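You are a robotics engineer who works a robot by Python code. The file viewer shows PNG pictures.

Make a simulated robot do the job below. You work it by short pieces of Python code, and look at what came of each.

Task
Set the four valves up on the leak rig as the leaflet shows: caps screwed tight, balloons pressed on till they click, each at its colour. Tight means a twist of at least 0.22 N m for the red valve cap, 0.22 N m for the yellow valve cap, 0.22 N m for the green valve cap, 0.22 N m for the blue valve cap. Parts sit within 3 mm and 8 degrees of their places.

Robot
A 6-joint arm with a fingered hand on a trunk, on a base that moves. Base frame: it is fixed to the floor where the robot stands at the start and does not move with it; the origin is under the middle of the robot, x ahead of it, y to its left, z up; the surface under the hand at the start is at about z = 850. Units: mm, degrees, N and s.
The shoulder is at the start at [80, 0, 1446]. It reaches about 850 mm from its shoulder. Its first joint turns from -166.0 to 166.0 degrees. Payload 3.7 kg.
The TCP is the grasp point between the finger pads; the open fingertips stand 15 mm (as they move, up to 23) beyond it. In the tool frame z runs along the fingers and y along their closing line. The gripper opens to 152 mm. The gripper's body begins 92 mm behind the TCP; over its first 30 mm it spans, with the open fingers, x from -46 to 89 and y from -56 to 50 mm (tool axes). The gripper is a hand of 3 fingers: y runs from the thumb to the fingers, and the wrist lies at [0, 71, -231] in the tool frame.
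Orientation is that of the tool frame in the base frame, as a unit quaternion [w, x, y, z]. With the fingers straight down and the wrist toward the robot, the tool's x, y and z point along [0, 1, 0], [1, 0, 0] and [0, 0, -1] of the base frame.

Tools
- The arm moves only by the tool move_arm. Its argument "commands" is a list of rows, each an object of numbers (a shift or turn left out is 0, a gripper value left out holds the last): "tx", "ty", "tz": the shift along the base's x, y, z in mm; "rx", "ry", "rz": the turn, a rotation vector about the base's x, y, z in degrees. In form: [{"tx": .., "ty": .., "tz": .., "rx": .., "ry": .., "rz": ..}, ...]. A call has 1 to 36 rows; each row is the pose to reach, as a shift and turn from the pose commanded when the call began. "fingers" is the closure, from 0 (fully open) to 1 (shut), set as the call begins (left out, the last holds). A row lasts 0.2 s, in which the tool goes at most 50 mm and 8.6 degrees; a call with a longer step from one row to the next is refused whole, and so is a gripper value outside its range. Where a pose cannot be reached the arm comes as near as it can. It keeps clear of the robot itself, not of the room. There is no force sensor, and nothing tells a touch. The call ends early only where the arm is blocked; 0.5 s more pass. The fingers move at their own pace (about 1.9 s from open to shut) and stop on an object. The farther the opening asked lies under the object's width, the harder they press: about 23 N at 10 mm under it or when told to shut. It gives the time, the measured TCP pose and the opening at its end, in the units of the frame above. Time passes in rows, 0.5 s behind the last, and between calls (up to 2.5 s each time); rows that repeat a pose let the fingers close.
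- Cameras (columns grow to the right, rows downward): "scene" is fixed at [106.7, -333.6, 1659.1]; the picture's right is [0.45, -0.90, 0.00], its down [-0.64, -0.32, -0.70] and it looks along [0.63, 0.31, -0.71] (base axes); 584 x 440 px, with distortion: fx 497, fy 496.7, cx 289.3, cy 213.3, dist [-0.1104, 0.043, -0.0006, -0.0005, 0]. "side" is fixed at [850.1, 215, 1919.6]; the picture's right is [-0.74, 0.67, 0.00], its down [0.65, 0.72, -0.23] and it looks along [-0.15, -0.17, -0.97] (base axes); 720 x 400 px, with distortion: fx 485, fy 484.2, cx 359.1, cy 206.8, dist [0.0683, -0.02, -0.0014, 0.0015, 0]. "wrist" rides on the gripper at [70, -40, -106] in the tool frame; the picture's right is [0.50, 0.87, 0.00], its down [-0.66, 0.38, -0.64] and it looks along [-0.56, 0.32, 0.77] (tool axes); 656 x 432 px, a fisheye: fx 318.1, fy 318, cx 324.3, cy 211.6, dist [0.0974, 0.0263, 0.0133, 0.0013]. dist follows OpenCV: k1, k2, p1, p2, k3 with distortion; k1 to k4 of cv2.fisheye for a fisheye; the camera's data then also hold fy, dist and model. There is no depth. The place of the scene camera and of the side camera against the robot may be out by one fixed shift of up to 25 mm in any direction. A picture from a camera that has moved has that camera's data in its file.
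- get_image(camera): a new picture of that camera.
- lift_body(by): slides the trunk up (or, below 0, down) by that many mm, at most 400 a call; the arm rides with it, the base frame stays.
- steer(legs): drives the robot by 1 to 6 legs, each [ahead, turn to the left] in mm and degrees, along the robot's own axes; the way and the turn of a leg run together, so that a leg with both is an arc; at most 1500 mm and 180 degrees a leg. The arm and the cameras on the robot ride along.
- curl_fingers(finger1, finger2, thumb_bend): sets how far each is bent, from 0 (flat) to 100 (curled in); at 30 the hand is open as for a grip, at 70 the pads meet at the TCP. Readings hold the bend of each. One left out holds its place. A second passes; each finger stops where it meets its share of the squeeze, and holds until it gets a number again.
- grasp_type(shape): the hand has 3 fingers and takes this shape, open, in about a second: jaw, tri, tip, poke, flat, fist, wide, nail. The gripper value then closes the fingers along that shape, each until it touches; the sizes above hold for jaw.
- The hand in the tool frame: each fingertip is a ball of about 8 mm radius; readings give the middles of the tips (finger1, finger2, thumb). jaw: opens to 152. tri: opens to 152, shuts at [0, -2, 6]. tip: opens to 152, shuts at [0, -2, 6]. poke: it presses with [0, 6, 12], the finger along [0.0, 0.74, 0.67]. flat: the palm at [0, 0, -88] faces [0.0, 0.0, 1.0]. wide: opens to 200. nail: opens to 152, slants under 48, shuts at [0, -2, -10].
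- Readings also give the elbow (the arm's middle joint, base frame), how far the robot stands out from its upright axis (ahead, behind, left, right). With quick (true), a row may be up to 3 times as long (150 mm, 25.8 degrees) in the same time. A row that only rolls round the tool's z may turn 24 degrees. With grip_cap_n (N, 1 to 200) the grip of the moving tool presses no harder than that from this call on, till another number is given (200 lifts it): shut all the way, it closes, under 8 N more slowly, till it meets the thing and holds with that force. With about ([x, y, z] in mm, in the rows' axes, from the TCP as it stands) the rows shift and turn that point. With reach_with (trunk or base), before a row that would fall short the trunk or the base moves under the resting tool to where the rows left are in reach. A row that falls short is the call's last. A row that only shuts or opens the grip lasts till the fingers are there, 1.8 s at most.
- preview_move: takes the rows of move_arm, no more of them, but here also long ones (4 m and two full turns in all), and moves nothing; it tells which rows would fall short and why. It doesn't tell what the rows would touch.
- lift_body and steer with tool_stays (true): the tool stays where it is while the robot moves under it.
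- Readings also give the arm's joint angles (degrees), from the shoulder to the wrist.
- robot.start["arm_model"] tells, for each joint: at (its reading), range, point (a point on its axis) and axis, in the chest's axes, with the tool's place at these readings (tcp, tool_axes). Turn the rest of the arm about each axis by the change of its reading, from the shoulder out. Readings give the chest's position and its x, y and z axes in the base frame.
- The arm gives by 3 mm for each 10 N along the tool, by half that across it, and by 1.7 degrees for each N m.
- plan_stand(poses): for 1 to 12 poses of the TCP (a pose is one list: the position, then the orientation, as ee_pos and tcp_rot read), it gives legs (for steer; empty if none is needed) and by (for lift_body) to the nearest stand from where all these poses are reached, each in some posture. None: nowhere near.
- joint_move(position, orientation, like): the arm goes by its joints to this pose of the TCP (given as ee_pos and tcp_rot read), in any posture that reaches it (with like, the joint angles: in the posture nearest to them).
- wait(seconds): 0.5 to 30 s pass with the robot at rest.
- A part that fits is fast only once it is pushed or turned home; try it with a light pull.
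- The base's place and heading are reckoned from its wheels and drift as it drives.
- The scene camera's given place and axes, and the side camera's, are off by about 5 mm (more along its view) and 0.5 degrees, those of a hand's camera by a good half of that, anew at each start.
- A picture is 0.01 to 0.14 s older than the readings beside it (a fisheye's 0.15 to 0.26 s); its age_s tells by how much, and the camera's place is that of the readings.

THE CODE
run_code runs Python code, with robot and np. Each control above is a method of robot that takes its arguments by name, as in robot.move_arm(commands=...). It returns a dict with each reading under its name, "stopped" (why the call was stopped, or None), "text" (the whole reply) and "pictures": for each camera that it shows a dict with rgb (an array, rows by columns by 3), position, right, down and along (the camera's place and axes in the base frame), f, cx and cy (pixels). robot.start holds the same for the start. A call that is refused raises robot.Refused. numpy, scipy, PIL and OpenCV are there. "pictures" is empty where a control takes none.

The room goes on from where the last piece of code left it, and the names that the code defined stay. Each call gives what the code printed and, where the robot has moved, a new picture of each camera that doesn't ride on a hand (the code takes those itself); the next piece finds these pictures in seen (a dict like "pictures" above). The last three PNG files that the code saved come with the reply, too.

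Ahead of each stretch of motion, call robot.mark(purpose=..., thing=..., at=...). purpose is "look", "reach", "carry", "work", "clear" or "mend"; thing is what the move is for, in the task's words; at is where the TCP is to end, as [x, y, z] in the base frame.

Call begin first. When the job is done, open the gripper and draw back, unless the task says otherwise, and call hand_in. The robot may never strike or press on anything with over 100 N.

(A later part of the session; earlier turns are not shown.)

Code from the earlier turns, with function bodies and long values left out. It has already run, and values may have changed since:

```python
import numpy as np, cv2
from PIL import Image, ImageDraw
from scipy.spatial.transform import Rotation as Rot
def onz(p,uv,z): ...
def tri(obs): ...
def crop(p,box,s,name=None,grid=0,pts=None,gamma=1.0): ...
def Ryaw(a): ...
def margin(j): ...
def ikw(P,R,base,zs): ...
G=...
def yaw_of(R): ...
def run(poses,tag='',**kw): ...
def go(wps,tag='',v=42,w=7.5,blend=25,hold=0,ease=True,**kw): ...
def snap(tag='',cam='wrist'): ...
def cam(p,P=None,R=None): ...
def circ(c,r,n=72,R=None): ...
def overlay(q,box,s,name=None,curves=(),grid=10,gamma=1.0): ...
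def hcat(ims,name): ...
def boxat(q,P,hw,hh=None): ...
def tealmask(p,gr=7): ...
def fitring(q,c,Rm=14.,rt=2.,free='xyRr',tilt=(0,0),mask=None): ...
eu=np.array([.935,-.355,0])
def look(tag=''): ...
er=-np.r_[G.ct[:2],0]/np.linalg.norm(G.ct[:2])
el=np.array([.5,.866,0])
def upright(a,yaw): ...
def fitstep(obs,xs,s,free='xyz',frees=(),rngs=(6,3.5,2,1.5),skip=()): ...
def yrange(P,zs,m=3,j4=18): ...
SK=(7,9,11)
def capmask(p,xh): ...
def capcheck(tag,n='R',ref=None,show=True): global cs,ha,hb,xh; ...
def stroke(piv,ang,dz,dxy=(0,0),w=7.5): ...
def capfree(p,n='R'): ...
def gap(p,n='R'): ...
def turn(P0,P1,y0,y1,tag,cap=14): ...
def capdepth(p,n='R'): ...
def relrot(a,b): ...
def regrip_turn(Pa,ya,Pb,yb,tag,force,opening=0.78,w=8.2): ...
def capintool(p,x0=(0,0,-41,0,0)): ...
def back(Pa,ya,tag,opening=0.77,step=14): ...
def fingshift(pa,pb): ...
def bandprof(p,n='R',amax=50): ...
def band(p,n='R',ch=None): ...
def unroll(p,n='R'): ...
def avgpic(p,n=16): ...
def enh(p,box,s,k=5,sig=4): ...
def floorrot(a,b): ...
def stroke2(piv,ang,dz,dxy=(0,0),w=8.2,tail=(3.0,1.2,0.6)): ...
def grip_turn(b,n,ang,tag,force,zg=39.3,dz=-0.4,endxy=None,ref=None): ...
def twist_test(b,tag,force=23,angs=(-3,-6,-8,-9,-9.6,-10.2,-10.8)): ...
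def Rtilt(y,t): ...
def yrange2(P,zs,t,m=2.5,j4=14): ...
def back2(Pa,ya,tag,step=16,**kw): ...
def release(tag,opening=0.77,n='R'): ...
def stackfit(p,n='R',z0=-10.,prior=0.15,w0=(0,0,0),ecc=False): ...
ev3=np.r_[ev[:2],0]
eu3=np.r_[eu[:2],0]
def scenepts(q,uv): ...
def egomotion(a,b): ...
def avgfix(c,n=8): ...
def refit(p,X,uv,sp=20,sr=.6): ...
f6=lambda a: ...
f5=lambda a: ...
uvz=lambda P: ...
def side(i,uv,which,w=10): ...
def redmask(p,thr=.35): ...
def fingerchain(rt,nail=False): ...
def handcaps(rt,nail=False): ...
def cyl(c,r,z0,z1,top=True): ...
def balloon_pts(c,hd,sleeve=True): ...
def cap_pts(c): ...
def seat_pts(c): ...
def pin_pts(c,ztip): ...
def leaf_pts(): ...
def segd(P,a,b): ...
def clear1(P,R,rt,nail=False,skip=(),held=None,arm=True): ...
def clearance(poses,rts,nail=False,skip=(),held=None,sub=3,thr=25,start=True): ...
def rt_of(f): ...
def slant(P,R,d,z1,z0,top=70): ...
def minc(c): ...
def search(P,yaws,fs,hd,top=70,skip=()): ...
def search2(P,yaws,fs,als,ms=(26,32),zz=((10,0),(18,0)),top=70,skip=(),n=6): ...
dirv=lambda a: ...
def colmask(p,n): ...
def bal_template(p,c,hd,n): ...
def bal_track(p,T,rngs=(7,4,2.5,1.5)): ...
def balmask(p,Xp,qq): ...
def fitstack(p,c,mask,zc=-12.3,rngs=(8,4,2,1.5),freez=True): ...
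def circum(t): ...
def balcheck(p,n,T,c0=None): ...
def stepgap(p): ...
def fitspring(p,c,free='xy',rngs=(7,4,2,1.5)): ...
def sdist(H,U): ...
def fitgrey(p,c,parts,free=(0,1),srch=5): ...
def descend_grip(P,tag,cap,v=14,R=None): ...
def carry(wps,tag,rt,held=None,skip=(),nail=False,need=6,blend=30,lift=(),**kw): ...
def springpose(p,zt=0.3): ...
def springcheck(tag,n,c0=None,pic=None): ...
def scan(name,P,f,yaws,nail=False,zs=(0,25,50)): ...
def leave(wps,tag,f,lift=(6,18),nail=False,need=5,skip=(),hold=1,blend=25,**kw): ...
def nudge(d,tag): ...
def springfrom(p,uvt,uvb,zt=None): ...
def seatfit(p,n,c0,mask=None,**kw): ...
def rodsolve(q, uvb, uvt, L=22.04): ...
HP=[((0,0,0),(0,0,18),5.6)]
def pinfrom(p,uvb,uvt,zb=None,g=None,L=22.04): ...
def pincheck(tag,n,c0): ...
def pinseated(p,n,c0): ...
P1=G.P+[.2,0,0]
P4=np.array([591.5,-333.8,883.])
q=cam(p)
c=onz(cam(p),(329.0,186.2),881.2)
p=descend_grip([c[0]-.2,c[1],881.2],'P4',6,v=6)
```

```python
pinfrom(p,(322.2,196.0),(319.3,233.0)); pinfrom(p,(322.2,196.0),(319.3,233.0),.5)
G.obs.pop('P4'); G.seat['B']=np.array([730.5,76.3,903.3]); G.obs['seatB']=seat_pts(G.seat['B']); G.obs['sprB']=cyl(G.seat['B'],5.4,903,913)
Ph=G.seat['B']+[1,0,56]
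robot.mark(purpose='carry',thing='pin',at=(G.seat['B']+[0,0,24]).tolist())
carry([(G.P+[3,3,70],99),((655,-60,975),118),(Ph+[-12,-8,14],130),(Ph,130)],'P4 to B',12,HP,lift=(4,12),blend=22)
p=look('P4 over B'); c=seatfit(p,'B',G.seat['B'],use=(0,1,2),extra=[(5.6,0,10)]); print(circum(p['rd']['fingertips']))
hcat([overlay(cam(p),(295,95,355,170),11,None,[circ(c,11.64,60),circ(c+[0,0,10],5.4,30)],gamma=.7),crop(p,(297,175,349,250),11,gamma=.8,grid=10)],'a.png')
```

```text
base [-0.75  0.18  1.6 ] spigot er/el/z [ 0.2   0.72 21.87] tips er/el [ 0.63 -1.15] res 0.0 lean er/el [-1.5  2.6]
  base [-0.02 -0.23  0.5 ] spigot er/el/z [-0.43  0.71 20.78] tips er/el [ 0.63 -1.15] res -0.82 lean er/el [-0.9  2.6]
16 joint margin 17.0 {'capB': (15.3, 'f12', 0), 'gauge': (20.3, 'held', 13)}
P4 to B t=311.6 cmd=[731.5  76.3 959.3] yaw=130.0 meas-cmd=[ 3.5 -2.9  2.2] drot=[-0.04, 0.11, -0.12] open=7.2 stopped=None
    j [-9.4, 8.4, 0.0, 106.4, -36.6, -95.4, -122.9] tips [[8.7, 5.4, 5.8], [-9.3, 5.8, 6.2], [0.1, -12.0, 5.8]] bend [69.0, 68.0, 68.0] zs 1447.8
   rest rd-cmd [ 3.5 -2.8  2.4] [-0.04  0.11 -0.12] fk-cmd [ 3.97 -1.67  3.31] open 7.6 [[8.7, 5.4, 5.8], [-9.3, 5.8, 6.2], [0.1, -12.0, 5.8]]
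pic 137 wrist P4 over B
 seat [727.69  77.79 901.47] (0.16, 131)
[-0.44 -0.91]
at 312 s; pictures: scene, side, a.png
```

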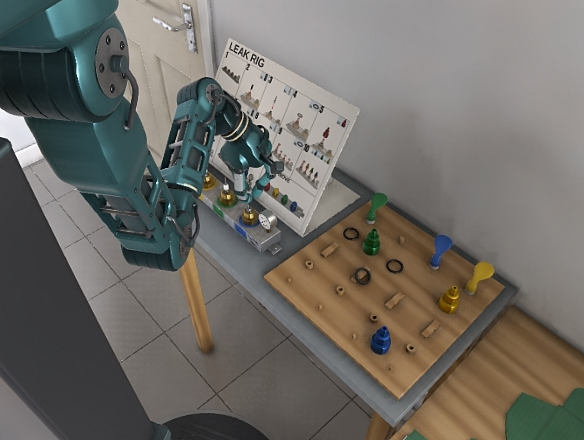

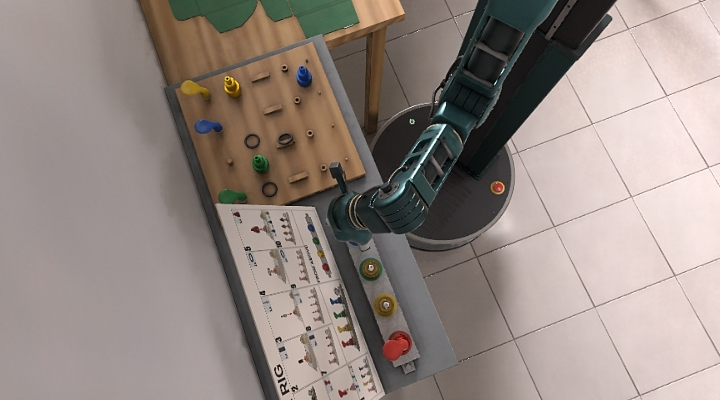

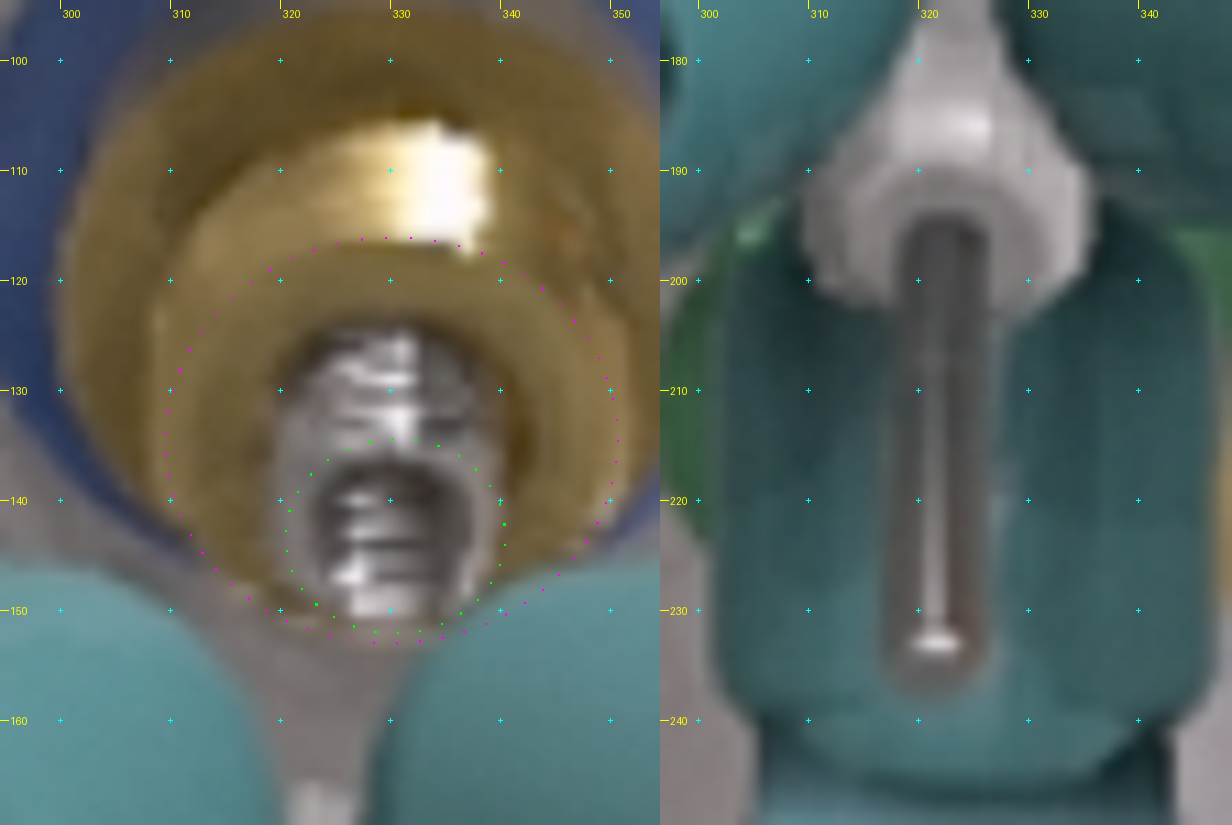

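```python
so=G.R@(-.3*el-.25*er); so[2]=0; print(so)
pinfrom(p,(322.4,197),(321.3,235)); b,a=pinfrom(p,(322.4,197),(321.3,235),.3); sp=b+a*20.3
Rn=upright(a,130); Pn=c+so+[.5,-.3,10+2.5]-Rn@sp
go([(Pn,Rn)],'P4 above',v=10,w=2); p,c=pincheck('P4 above','B',c)
```

```text
[ 0.2  -0.34  0.  ]
  base [-0.17 -0.05  0.09] spigot er/el/z [-0.59  0.2  20.38] tips er/el [-0.07 -1.01] res 0.0 lean er/el [-2.   0.9]
  base [-0.3   0.03  0.3 ] spigot er/el/z [-0.47  0.2  20.58] tips er/el [-0.07 -1.01] res 0.16 lean er/el [-2.1  0.9]
P4 above t=313.4 cmd=[728.2  76.9 934.6] yaw=130.0 meas-cmd=[ 1.  -0.3  1.4] drot=[-0.04, 0.11, -0.12] open=8.2 stopped=None
    j [-9.1, 5.3, 0.0, 104.7, -35.2, -90.1, -118.8] tips [[8.7, 5.4, 5.8], [-9.3, 5.8, 6.2], [0.1, -12.0, 5.8]] bend [69.0, 69.0, 68.0] zs 1447.8
   rest rd-cmd [ 1.13 -0.03  1.44] [-0.08  0.21 -0.12] fk-cmd [ 2.27 -0.4   2.56] open 7.6 [[8.7, 5.4, 5.8], [-9.3, 5.8, 6.2], [-0.7, -10.8, 6.8]]
pic 138 wrist P4 above
 seat [729.62  76.47 903.27] (0.17, 96)
 spigot - spring top [-1.23  0.69  0.71] tips [-0.43 -0.13]
at 314 s; pictures: scene, side, a.png
```

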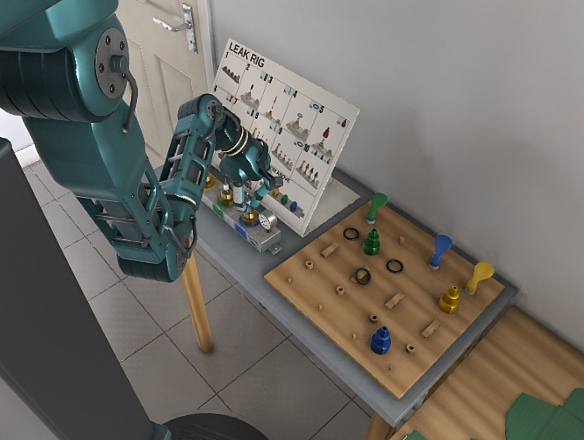

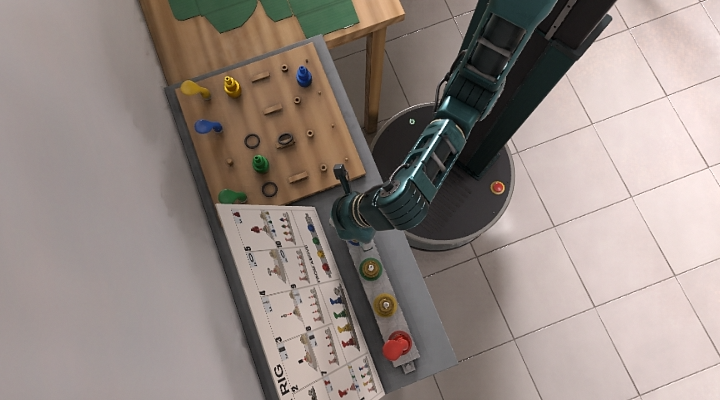

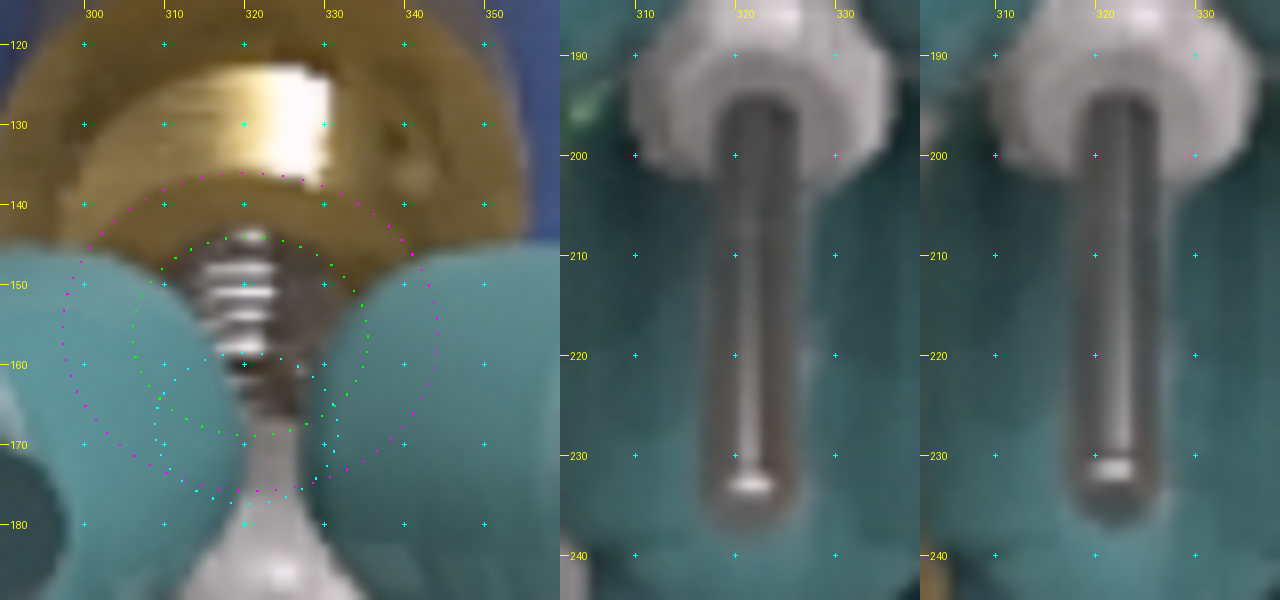

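```python
pinfrom(p,(322.6,196.7),(321.8,233.8)); b,a=pinfrom(p,(322.6,196.7),(321.8,233.8),.6); sp=b+a*20.3
d=c+so+[0,0,10]-(G.P+G.R@sp); print(d)
P1=G.P+[d[0]-.3,d[1],0]; run([(P1+[0,0,-z],G.R) for z in (-.2,1.4,3.8)],'P4 dip'); p,c=pincheck('P4 dip','B',c)
```

```text
base [-0.36  0.16  0.66] spigot er/el/z [ 0.01  0.19 20.96] tips er/el [ 0.3  -0.33] res 0.0 lean er/el [-1.1  0.6]
  base [-0.32  0.14  0.6 ] spigot er/el/z [-0.02  0.19 20.9 ] tips er/el [ 0.3  -0.33] res -0.05 lean er/el [-1.   0.6]
[ 1.25 -1.45 -0.41]
P4 dip t=315.0 cmd=[729.1  75.5 930.8] yaw=130.0 meas-cmd=[ 2.8 -1.1  1.3] drot=[-0.04, 0.11, -0.12] open=7.6 stopped=None
    j [-8.7, 5.3, 0.0, 103.7, -35.1, -89.1, -118.6] tips [[8.7, 5.4, 5.8], [-9.3, 5.8, 6.2], [-0.7, -10.8, 6.8]] bend [69.0, 69.0, 68.0] zs 1447.8
   rest rd-cmd [ 2.68 -1.08  1.34] [-0.18  0.17 -0.12] fk-cmd [ 3.07 -1.61  2.37] open 7.4 [[8.7, 5.4, 5.8], [-9.3, 5.8, 6.2], [-0.7, -10.8, 6.8]]
pic 139 wrist P4 dip
 seat [729.03  77.36 903.59] (0.18, 84)
 spigot - spring top [ 0.48 -1.23 -3.71] tips [-0.43 -0.13]
at 315 s; pictures: scene, side, a.png
```

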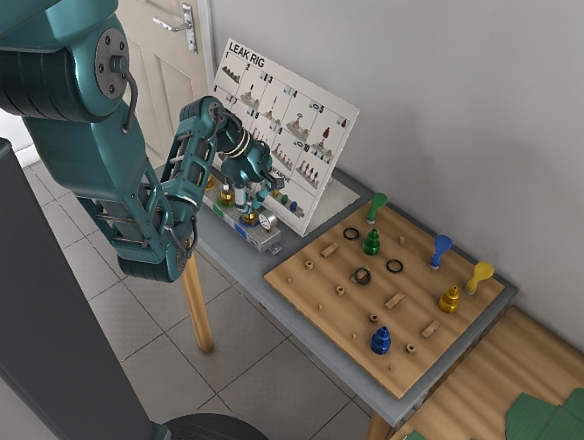

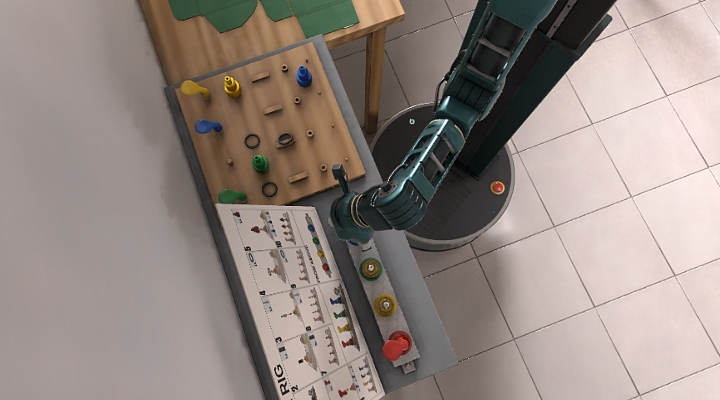

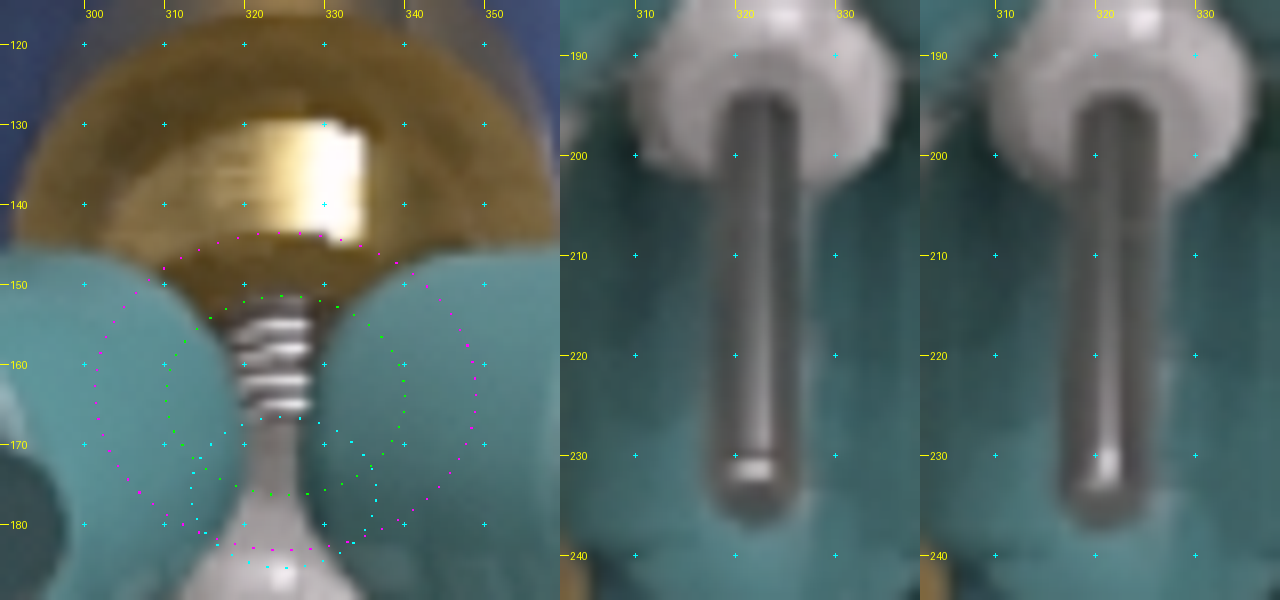

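```python
P1=G.P+[-.3,.7,0]; run([(P1+[0,0,-z],G.R) for z in (2.6,4.4)],'P4 in'); run([(G.P.copy(),G.R)],'P4 release',fingers=.81); p=snap('P4 released'); c=pinseated(p,'B',c)
for i in range(28,39): pp=G.pics[i]; print(i,pp['tag'],np.round(pp['cmdP'],1),round(yaw_of(pp['cmdR']),1),np.round(np.array(pp['rd']['ee_pos'])-pp['cmdP'],1))
crop(G.pics[89],(500,0,656,140),8,'b.png',gamma=.7,grid=10); crop(G.pics[34],(230,0,380,130),8,'c.png',gamma=.7,grid=10)
```

```text
P4 in t=316.4 cmd=[728.8  76.2 926.4] yaw=130.0 meas-cmd=[ 2.9 -2.5  1.3] drot=[-0.18, 0.17, -0.12] open=7.9 stopped=None
    j [-8.7, 5.2, 0.0, 103.0, -35.1, -88.4, -118.1] tips [[8.7, 5.4, 5.8], [-9.3, 5.8, 6.2], [-0.7, -10.8, 6.8]] bend [69.0, 69.0, 68.0] zs 1447.8
P4 release t=317.7 cmd=[728.8  76.2 926.4] yaw=130.0 meas-cmd=[ 2.9 -2.5  1.3] drot=[-0.18, 0.17, -0.12] open=28.6 stopped=None
    j [-8.7, 5.2, 0.0, 103.0, -35.1, -88.4, -118.1] tips [[18.9, 10.6, 5.8], [-19.6, 10.4, 5.8], [0.1, -21.5, 6.5]] bend [63.0, 63.0, 62.0] zs 1447.8
pic 140 wrist P4 released
 seat [728.81  77.75 904.2 ] (0.21, 67)
28 nail open [ 675.  -127.3  950. ] 105.0 [ 1.9 -2.3  1.4]
29 nail 0.7 [ 673.4 -126.4  895. ] 105.0 [ 0.7 -1.   0.8]
30 nail 0.7 b [ 673.4 -126.4  895. ] 105.0 [ 0.7 -1.   0.8]
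31 ringC low [ 738.  -155.3  864. ] 101.0 [ 1.7 -1.  -0.2]
32 ringC touch [ 735.5 -155.8  855.5] 101.0 [ 0.9 -1.3  3.6]
33 ringC grip [ 735.5 -155.8  855.5] 101.0 [ 1.7 -1.   4.6]
34 ringC lift [ 735.5 -155.8  887.5] 101.0 [ 0.5 -0.9  0.2]
35 ring hoverR [814.9 301.2 957.3] 159.0 [ 1.1  0.1 -0.6]
36 ring aboveR [814.7 300.5 906.9] 159.0 [0.9 0.4 0.7]
37 ring onR [815.3 300.3 889.9] 159.0 [ 1.5 -0.7  0.8]
38 upR ring [808. 280. 972.] 158.0 [-0.8 -1.1  0.9]
at 318 s; pictures: scene, side, a.png, b.png, c.png
```

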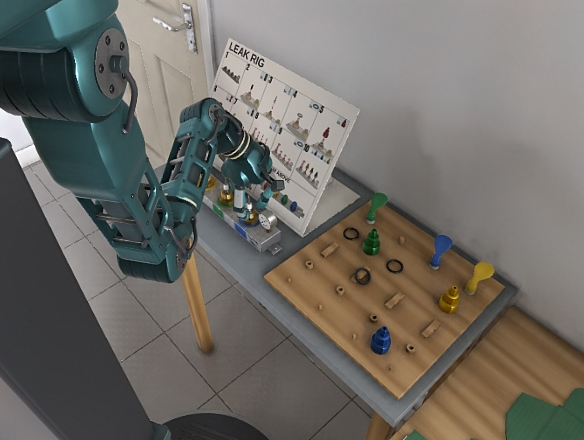

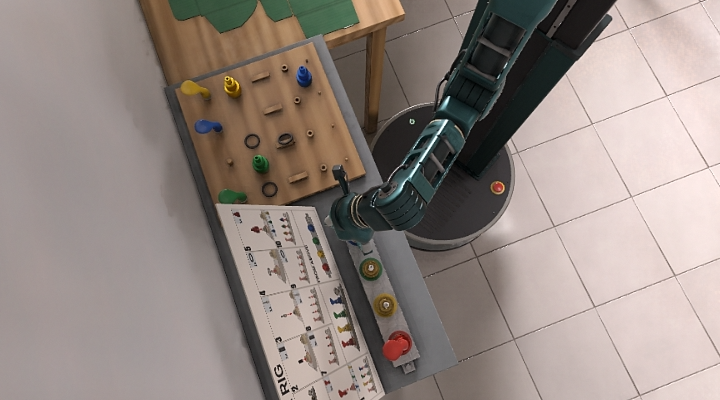

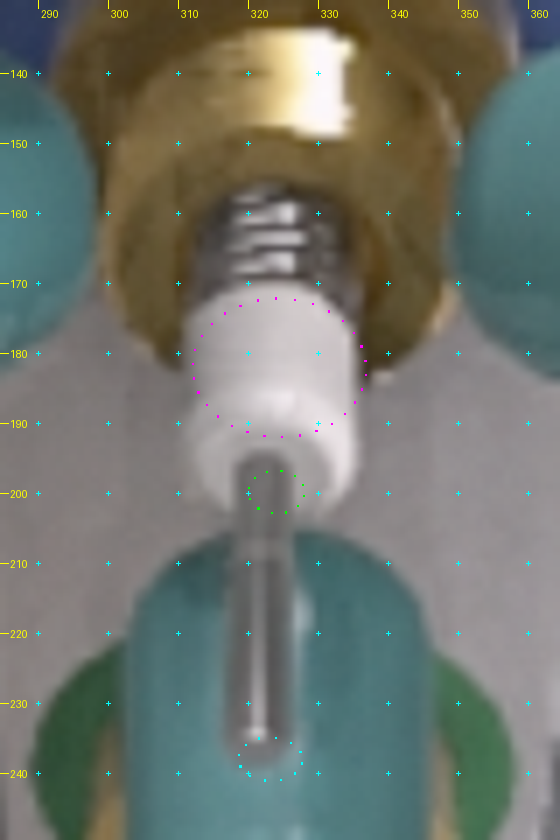

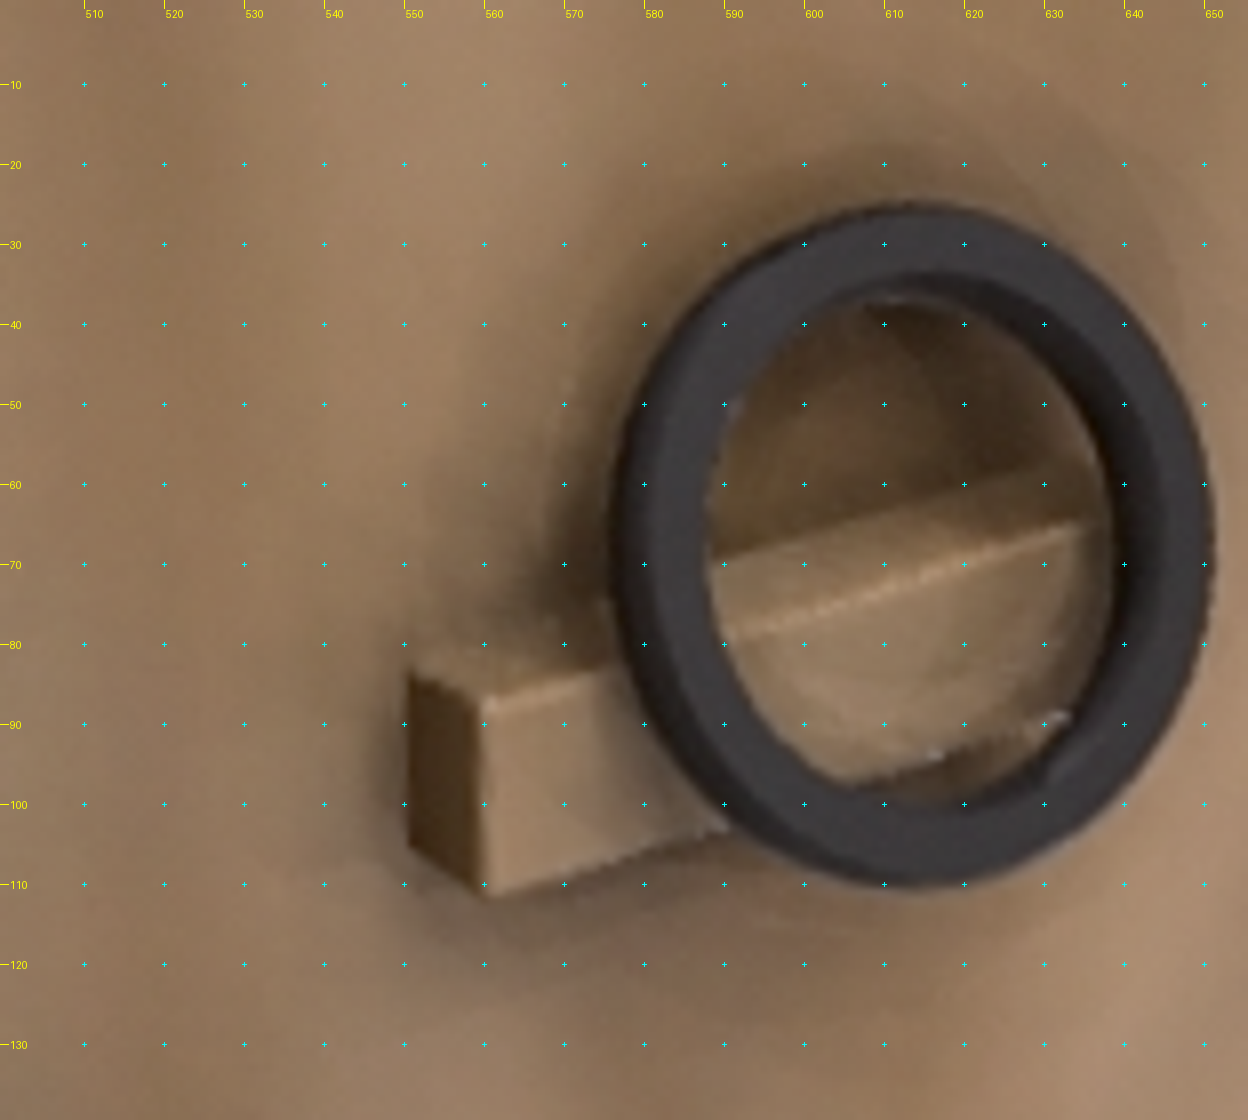

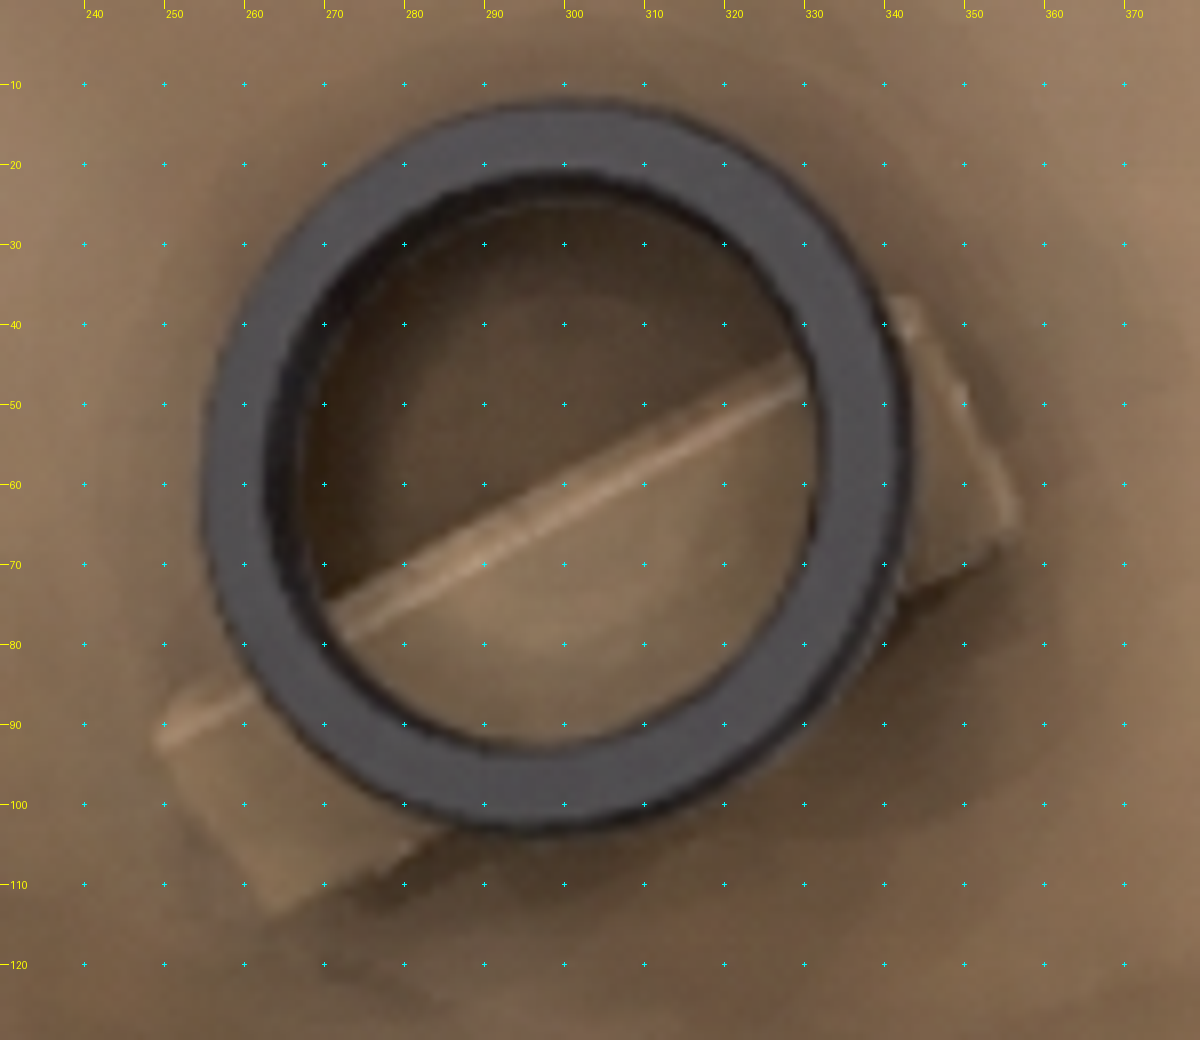

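```python
G.obs['pinB']=pin_pts(G.seat['B'],947.8)
for i in (31,34,39,88,89,106,135):
    q=cam(i); best=None
    for ang in (25,40):
        for dz in (0,-3):
            t=ang*np.array([eu[0],eu[1]]); x,e,n=fitring(q,np.array([704,-197,868.+dz]),15.4,2.42,free='xyzab',tilt=t)
            if best is None or e/n<best[1]/best[2]: best=(x,e,n)
    x,e,n=best; xb=fitring(q,np.array([762.5,-245.5,860.]),15.4,2.42,free='xyz')
    print(i,np.round(x,1),round(e,2),n,'tilt',round(np.hypot(x[5],x[6]),1),'axis dir',round(np.degrees(np.arctan2(x[6],x[5]))),'| B',np.round(xb[0][:3],1),round(xb[1],2))
q=cam(89); q2=cam(34)
for a_,b_ in (((559.5,87.5),(249.7,92.3)),((560.7,111.5),(263,113.7))): print(tri([(q,a_),(q2,b_)]))
for z in (866,868):
    print(z,[np.round(uvz(onz(q2,u,z)),1) for u in ((249.7,92.3),(263,113.7),(356.5,66.5),(343,37.5))])
print([np.round(uvz(onz(q,u,859.5)),1) for u in ((550.7,83),(550.7,105))],[np.round(uvz(onz(q,u,869.5)),1) for u in ((559.5,87.5),(560.7,111.5))])
```

```text
31 [ 701.5 -197.7  868.5   15.4    2.4   25.   -10.7] 0.27 143 tilt 27.2 axis dir -23 | B [ 760.6 -246.3  861.2] 0.18
34 [ 702.2 -197.3  868.8   15.4    2.4   25.1   -9.6] 0.23 144 tilt 26.9 axis dir -21 | B [ 761.3 -246.   861.4] 0.16
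39 [ 704.2 -197.5  869.1   15.4    2.4   24.6  -10.4] 0.14 144 tilt 26.7 axis dir -23 | B [ 762.  -246.6  863.1] 0.15
88 [ 701.6 -193.4  868.4   15.4    2.4   24.4   -8.6] 0.12 138 tilt 25.9 axis dir -19 | B [ 760.9 -242.9  862.2] 0.14
89 [ 701.7 -194.9  869.    15.4    2.4   25.    -9.4] 0.12 132 tilt 26.7 axis dir -21 | B [ 760.8 -244.1  862. ] 0.22
106 [ 704.2 -196.5  868.6   15.4    2.4   24.9   -9. ] 0.14 140 tilt 26.5 axis dir -20 | B [ 714.1 -238.6  889.7] 0.14
135 [ 705.5 -193.9  867.4   15.4    2.4   25.6   -9.5] 0.12 144 tilt 27.4 axis dir -20 | B [ 763.3 -244.   860.3] 0.1
(array([ 726.15, -203.15,  867.87]), [0.62, 0.62])
(array([ 730.03, -193.4 ,  869.16]), [0.85, 0.85])
866 [array([751.5,  67.6, 866. ]), array([752. ,  78.4, 866. ]), array([708.4,  79.1, 866. ]), array([708.1,  66.6, 866. ])]
868 [array([750.7,  67.2, 868. ]), array([751.3,  77.8, 868. ]), array([708.3,  78.6, 868. ]), array([708. ,  66.2, 868. ])]
[array([750.1,  69.8, 859.5]), array([750.3,  80.7, 859.5])] [array([752.2,  67.6, 869.5]), array([751.5,  79. , 869.5])]
at 318 s; pictures: none, as the robot has not moved
```

```python
crop(G.pics[31],(0,0,656,432),2,'a.png',gamma=.8,grid=50)
print([side(34,u,'f') for u in ((857,302),(1052,355))],[side(34,u,'t') for u in ((433,300),(240,350))],G.pics[34]['rd']['fingertips'])
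def boxpts(u0,u1,v0,v1,z0,z1):
    P=[(u,v,z1) for u in np.linspace(u0,u1,16) for v in np.linspace(v0,v1,5)]+[(u,v,z) for u in np.linspace(u0,u1,16) for v in (v0,v1) for z in (z0+2,(z0+z1)/2)]
    P=np.array(P); return P[:,:1]*eu3+P[:,1:2]*ev3+P[:,2:]*np.array([0,0,1.])
for k,v in enumerate((160.5,72.6,-15.3,-103.2)): G.obs['blk%d'%(k+1)]=boxpts(708,752,v-5.8,v+5.8,857.5,866.7)
G.obs['pegR']=cyl(np.array([832.3,-239.3]),4.5,857.5,871)
for k,c_ in enumerate(((683,-88.5),(653,-169.5),(622.5,-251.5),(591,-333))): G.obs['hold%d'%k]=cyl(np.array(c_),7.5,857.5,869.5)
overlay(cam(123),(0,0,656,432),2,'b.png',[G.obs[k] for k in ('blk1','blk2','blk3','pegR','hold0')],grid=50,gamma=.8)
```

```text
[array([ 45.8, -16.1]), array([ 64.9, -45.1])] [array([ 46.1, -15.6]), array([ 65.2, -44. ])] [[20.3, 11.4, -9.7], [-18.7, 10.7, -9.2], [0.4, -24.2, -10.9]]
at 318 s; pictures: a.png, b.png
```

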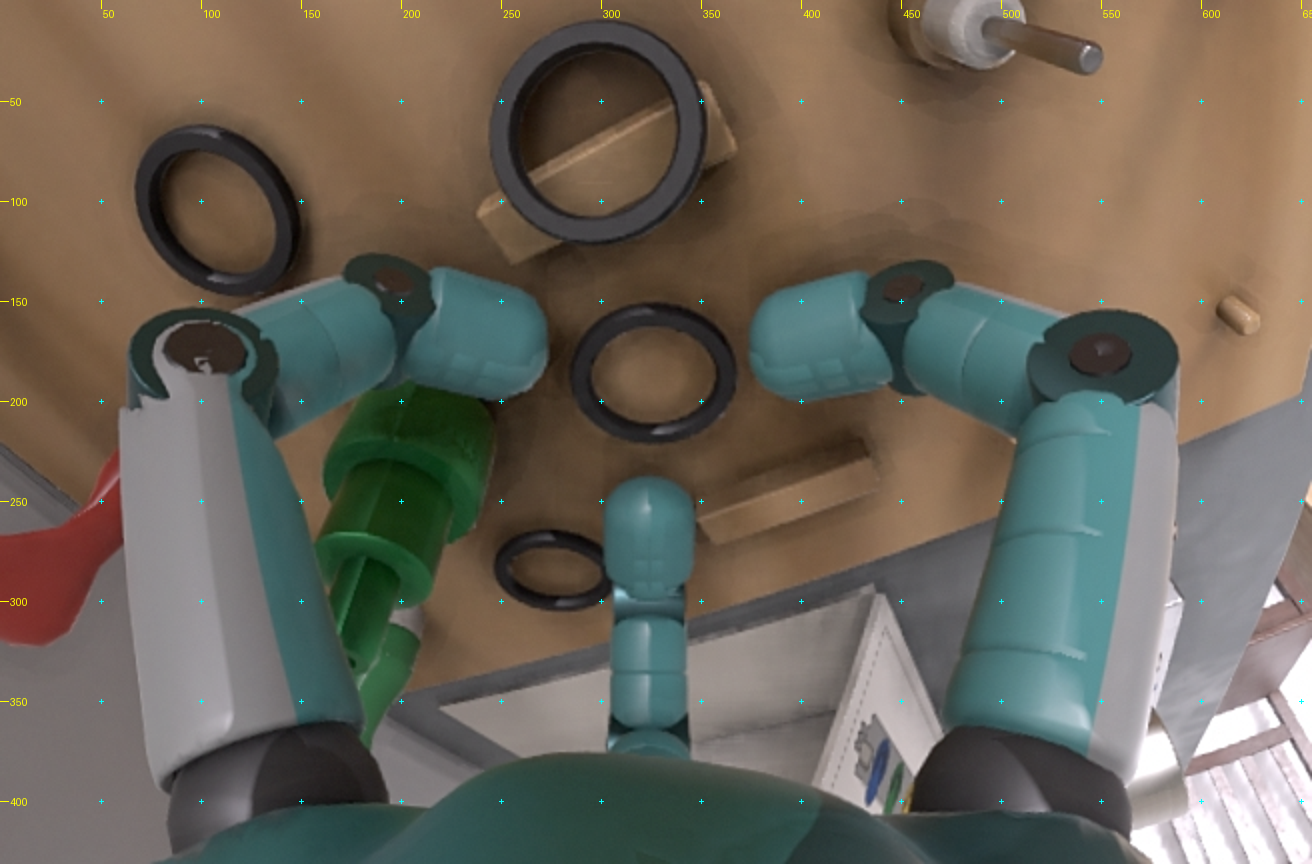

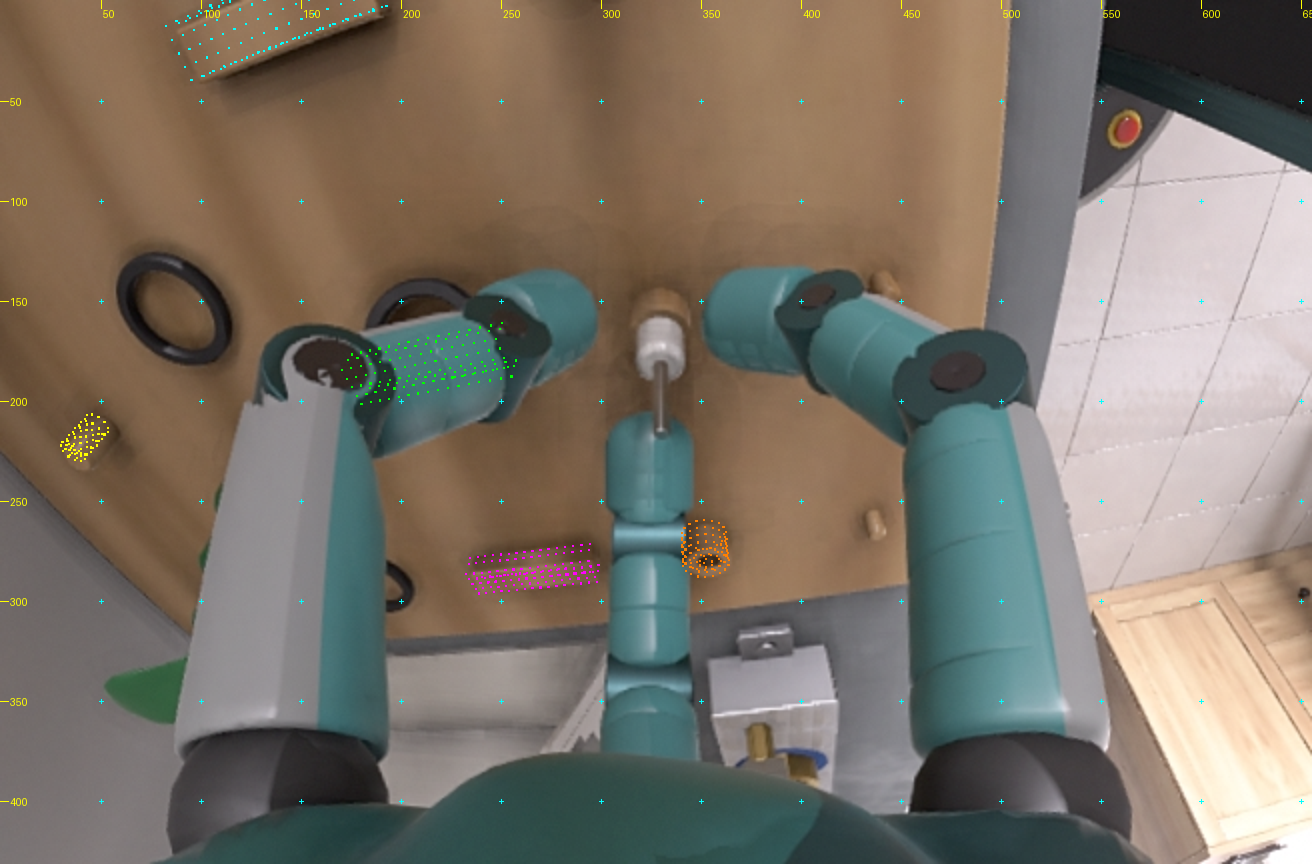

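```python
rA=np.array([805.8,-132.3,860.]); rB=np.array([762.3,-245.3,860.]); rD=np.array([703,-196.3,867.7])
scan('rA',rA-[0,0,1.7],.71,range(95,150,5),nail=True,zs=(0,25,50,80))
scan('rB',rB-[0,0,1.7],.71,range(85,135,10),nail=True,zs=(0,25,50))
for t in (26.5,22):
    Q=Rot.from_rotvec(np.radians(t)*eu3).as_matrix()
    for y in (9,119,129,139):
        R=Q@Ryaw(y); P=rD+R@[0,0,1.7]; j=ikw(P,R,G.base,G.zs); B_,K_,D_,T_=fingerchain(rt_of(.72),True)
        low=min((P+R@b_)[2]-r_ for n_,a_,b_,r_ in handcaps(rt_of(.72),True))-857.5
        print('D',t,y,None if j is None else np.round(j),round(margin(j)),'tray',round(low,1),{k:v[:2] for k,v in clearance([(P,R)],rt_of(.72),True,start=False,thr=12).items()})
for n,ys in (('Y',(139,149,159,169,179)),('G',(115,130,145)),('B',(115,120,125,130,135))):
    scan('seat'+n,G.seat[n]+[0,0,-13.4-1.7+1.5],.73,ys,nail=True,zs=(0,20,40,60))
```

```text
rA 95 jm 32 {'blk1': (-3.2, 'f13'), 'capG': (-2.3, 'th2'), 'leaf': (12.9, 'wrist')}
rA 100 jm 35 {'blk1': (-3.1, 'f13'), 'capG': (2.2, 'th2'), 'leaf': (13.0, 'f21')}
rA 105 jm 37 {'blk1': (-3.2, 'f13'), 'capG': (6.6, 'th2'), 'leaf': (8.7, 'f21')}
rA 110 jm 40 {'blk1': (-2.9, 'f13'), 'leaf': (4.4, 'f21'), 'capG': (10.9, 'th2')}
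rA 115 jm 42 {'blk1': (-1.1, 'f13'), 'leaf': (0.2, 'f21'), 'capG': (14.7, 'th3')}
rA 120 jm 41 {'leaf': (-3.9, 'f21'), 'blk1': (2.0, 'f13')}
rA 125 jm 36 {'leaf': (-7.3, 'f21'), 'blk1': (5.5, 'f13'), 'balG': (12.9, 'th2')}
rA 130 jm 30 {'leaf': (-7.4, 'f21'), 'balG': (8.3, 'th2'), 'blk1': (9.1, 'f13')}
rA 135 jm 24 {'leaf': (-7.5, 'f21'), 'balG': (3.7, 'th1'), 'blk1': (12.7, 'f13')}
rA 140 jm 18 {'leaf': (-6.4, 'f21'), 'balG': (-2.0, 'th1')}
rA 145 jm 11 {'balG': (-7.1, 'th1'), 'leaf': (-5.2, 'f21'), 'capG': (12.4, 'f13')}
rB 85 jm 36 {'blk2': (4.3, 'f12'), 'pegR': (13.1, 'f22')}
rB 95 jm 41 {'capG': (8.1, 'f22'), 'blk2': (12.2, 'f12')}
rB 105 jm 42 {'capG': (-1.4, 'f22'), 'balB': (9.8, 'th1')}
rB 115 jm 31 {'capG': (-10.5, 'f22'), 'balB': (2.7, 'th1')}
rB 125 jm 19 {'capG': (-11.6, 'f21'), 'balB': (-0.9, 'th1')}
D 26.5 9 [  48.   40.    0.   30.   -8. -104.  -57.] 11 tray 0.9 {'blk2': (8.5, 'f23')}
D 26.5 119 [  53.   13.    0.   79.   11.  -64. -160.] 12 tray -2.3 {'blk2': (7.5, 'f13')}
D 26.5 129 [  55.   12.    0.   78.   19.  -62. -173.] -1 tray 0.9 {'blk2': (8.5, 'th3')}
D 26.5 139 [ 56.  13.   0.  77.  28. -62. 174.] -2 tray -2.1 {'blk2': (5.0, 'th3'), 'hold2': (11.7, 'f11')}
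D 22 9 [  46.   37.    0.   38.  -11. -107.  -55.] 8 tray 2.3 {'blk2': (8.5, 'f23')}
D 22 119 [  50.   11.    0.   82.    6.  -63. -157.] 15 tray 0.5 {'blk2': (7.5, 'f13')}
D 22 129 [  52.   11.    0.   81.   14.  -61. -170.] 2 tray 2.3 {'blk2': (8.5, 'th3')}
D 22 139 [ 54.  11.   0.  80.  22. -61. 176.] -4 tray 0.6 {'blk2': (5.0, 'th3')}
seatY 139 jm 26 {'capR': (-5.9, 'f21'), 'balR': (-4.2, 'f21'), 'seatR': (7.6, 'f22'), 'sprY': (12.4, 'f13'), 'pinY': (14.0, 'f23')}
seatY 149 jm 31 {'capR': (3.7, 'f21'), 'balR': (6.0, 'f21'), 'sprY': (12.5, 'f13'), 'seatR': (12.8, 'f22'), 'pinY': (14.0, 'f13')}
seatY 159 jm 36 {'sprY': (12.4, 'f13'), 'capR': (13.5, 'f22'), 'pinY': (14.0, 'f23')}
seatY 169 jm 34 {'sprY': (12.5, 'f13'), 'seatG': (14.0, 'f12'), 'pinY': (14.0, 'f13'), 'pinG': (14.0, 'f11')}
seatY 179 jm 23 {'pinG': (4.9, 'f11'), 'seatG': (8.6, 'f12'), 'sprG': (12.0, 'f12'), 'sprY': (12.7, 'f13'), 'pinY': (14.0, 'th3')}
seatG 115 jm 12 {'pinY': (8.5, 'f22'), 'seatY': (10.4, 'f22'), 'sprY': (12.3, 'f22'), 'sprG': (12.6, 'f13'), 'pinG': (14.0, 'f23')}
seatG 130 jm 20 {'pinY': (-0.2, 'f21'), 'sprY': (6.3, 'f22'), 'seatY': (6.5, 'f22'), 'sprG': (12.2, 'f13'), 'pinG': (14.0, 'th3')}
seatG 145 jm 28 {'pinY': (10.1, 'f21'), 'seatY': (11.4, 'f22'), 'sprG': (12.0, 'f13'), 'sprY': (12.4, 'f22'), 'pinG': (14.0, 'f13')}
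seatB 115 jm 14 {'gauge': (5.9, 'th3'), 'pinG': (7.3, 'f22'), 'seatG': (8.8, 'f22'), 'sprG': (10.5, 'f22'), 'pinB': (14.0, 'f23'), 'sprB': (14.4, 'f23')}
seatB 120 jm 17 {'pinG': (2.7, 'f21'), 'seatG': (6.5, 'f22'), 'sprG': (7.1, 'f22'), 'gauge': (8.5, 'th3'), 'pinB': (14.0, 'f13'), 'sprB': (14.4, 'th3')}
seatB 125 jm 20 {'pinG': (-0.9, 'f21'), 'sprG': (4.9, 'f22'), 'seatG': (5.1, 'f22'), 'gauge': (11.0, 'th3'), 'pinB': (14.0, 'th3'), 'sprB': (14.4, 'th3')}
seatB 130 jm 23 {'pinG': (-2.1, 'f21'), 'sprG': (4.0, 'f22'), 'seatG': (4.8, 'f22'), 'gauge': (10.8, 'f13'), 'pinB': (14.0, 'th3'), 'sprB': (14.4, 'f13')}
seatB 135 jm 25 {'pinG': (-0.0, 'f21'), 'sprG': (4.9, 'f22'), 'seatG': (5.5, 'f22'), 'gauge': (8.3, 'f13'), 'pinB': (14.0, 'f23'), 'sprB': (14.4, 'f13')}
at 318 s; pictures: none, as the robot has not moved
```

```python
def gauge_curves(x):
    c=x[0]*eu3+x[1]*ev3+[0,0,x[2]]; Q=Rot.from_rotvec(np.pi/2*ev3).as_matrix(); return [circ(c+eu3*t,x[3],90,Q) for t in (0,x[4])]
cB=G.seat['B']; print(uvz(cB))
ims=[]
x=[cB@eu3+0,cB@ev3-50,911.5,19.5,17]
for i,cs_ in ((119,(732.54,76.84,903.)),(137,(727.69,77.79,901.47)),(106,cB+[0,0,2]),(108,cB+[761.1-758.5,148.19-150,0])):
    pp=G.pics[i]; q=cam(pp,pp['cmdP']-(np.array(cs_)-cB),pp['cmdR']); cen=x[0]*eu3+x[1]*ev3+[0,0,x[2]]
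    ims.append(overlay(q,boxat(q,cen,65),5,None,gauge_curves(x),gamma=.8))
im=Image.new('RGB',(1300,1300))
for k,i in enumerate(ims): im.paste(i,(650*(k%2),650*(k//2)))
im.save('a.png')
```

```text
[655.9 330.7 903.3]
at 318 s; pictures: a.png
```

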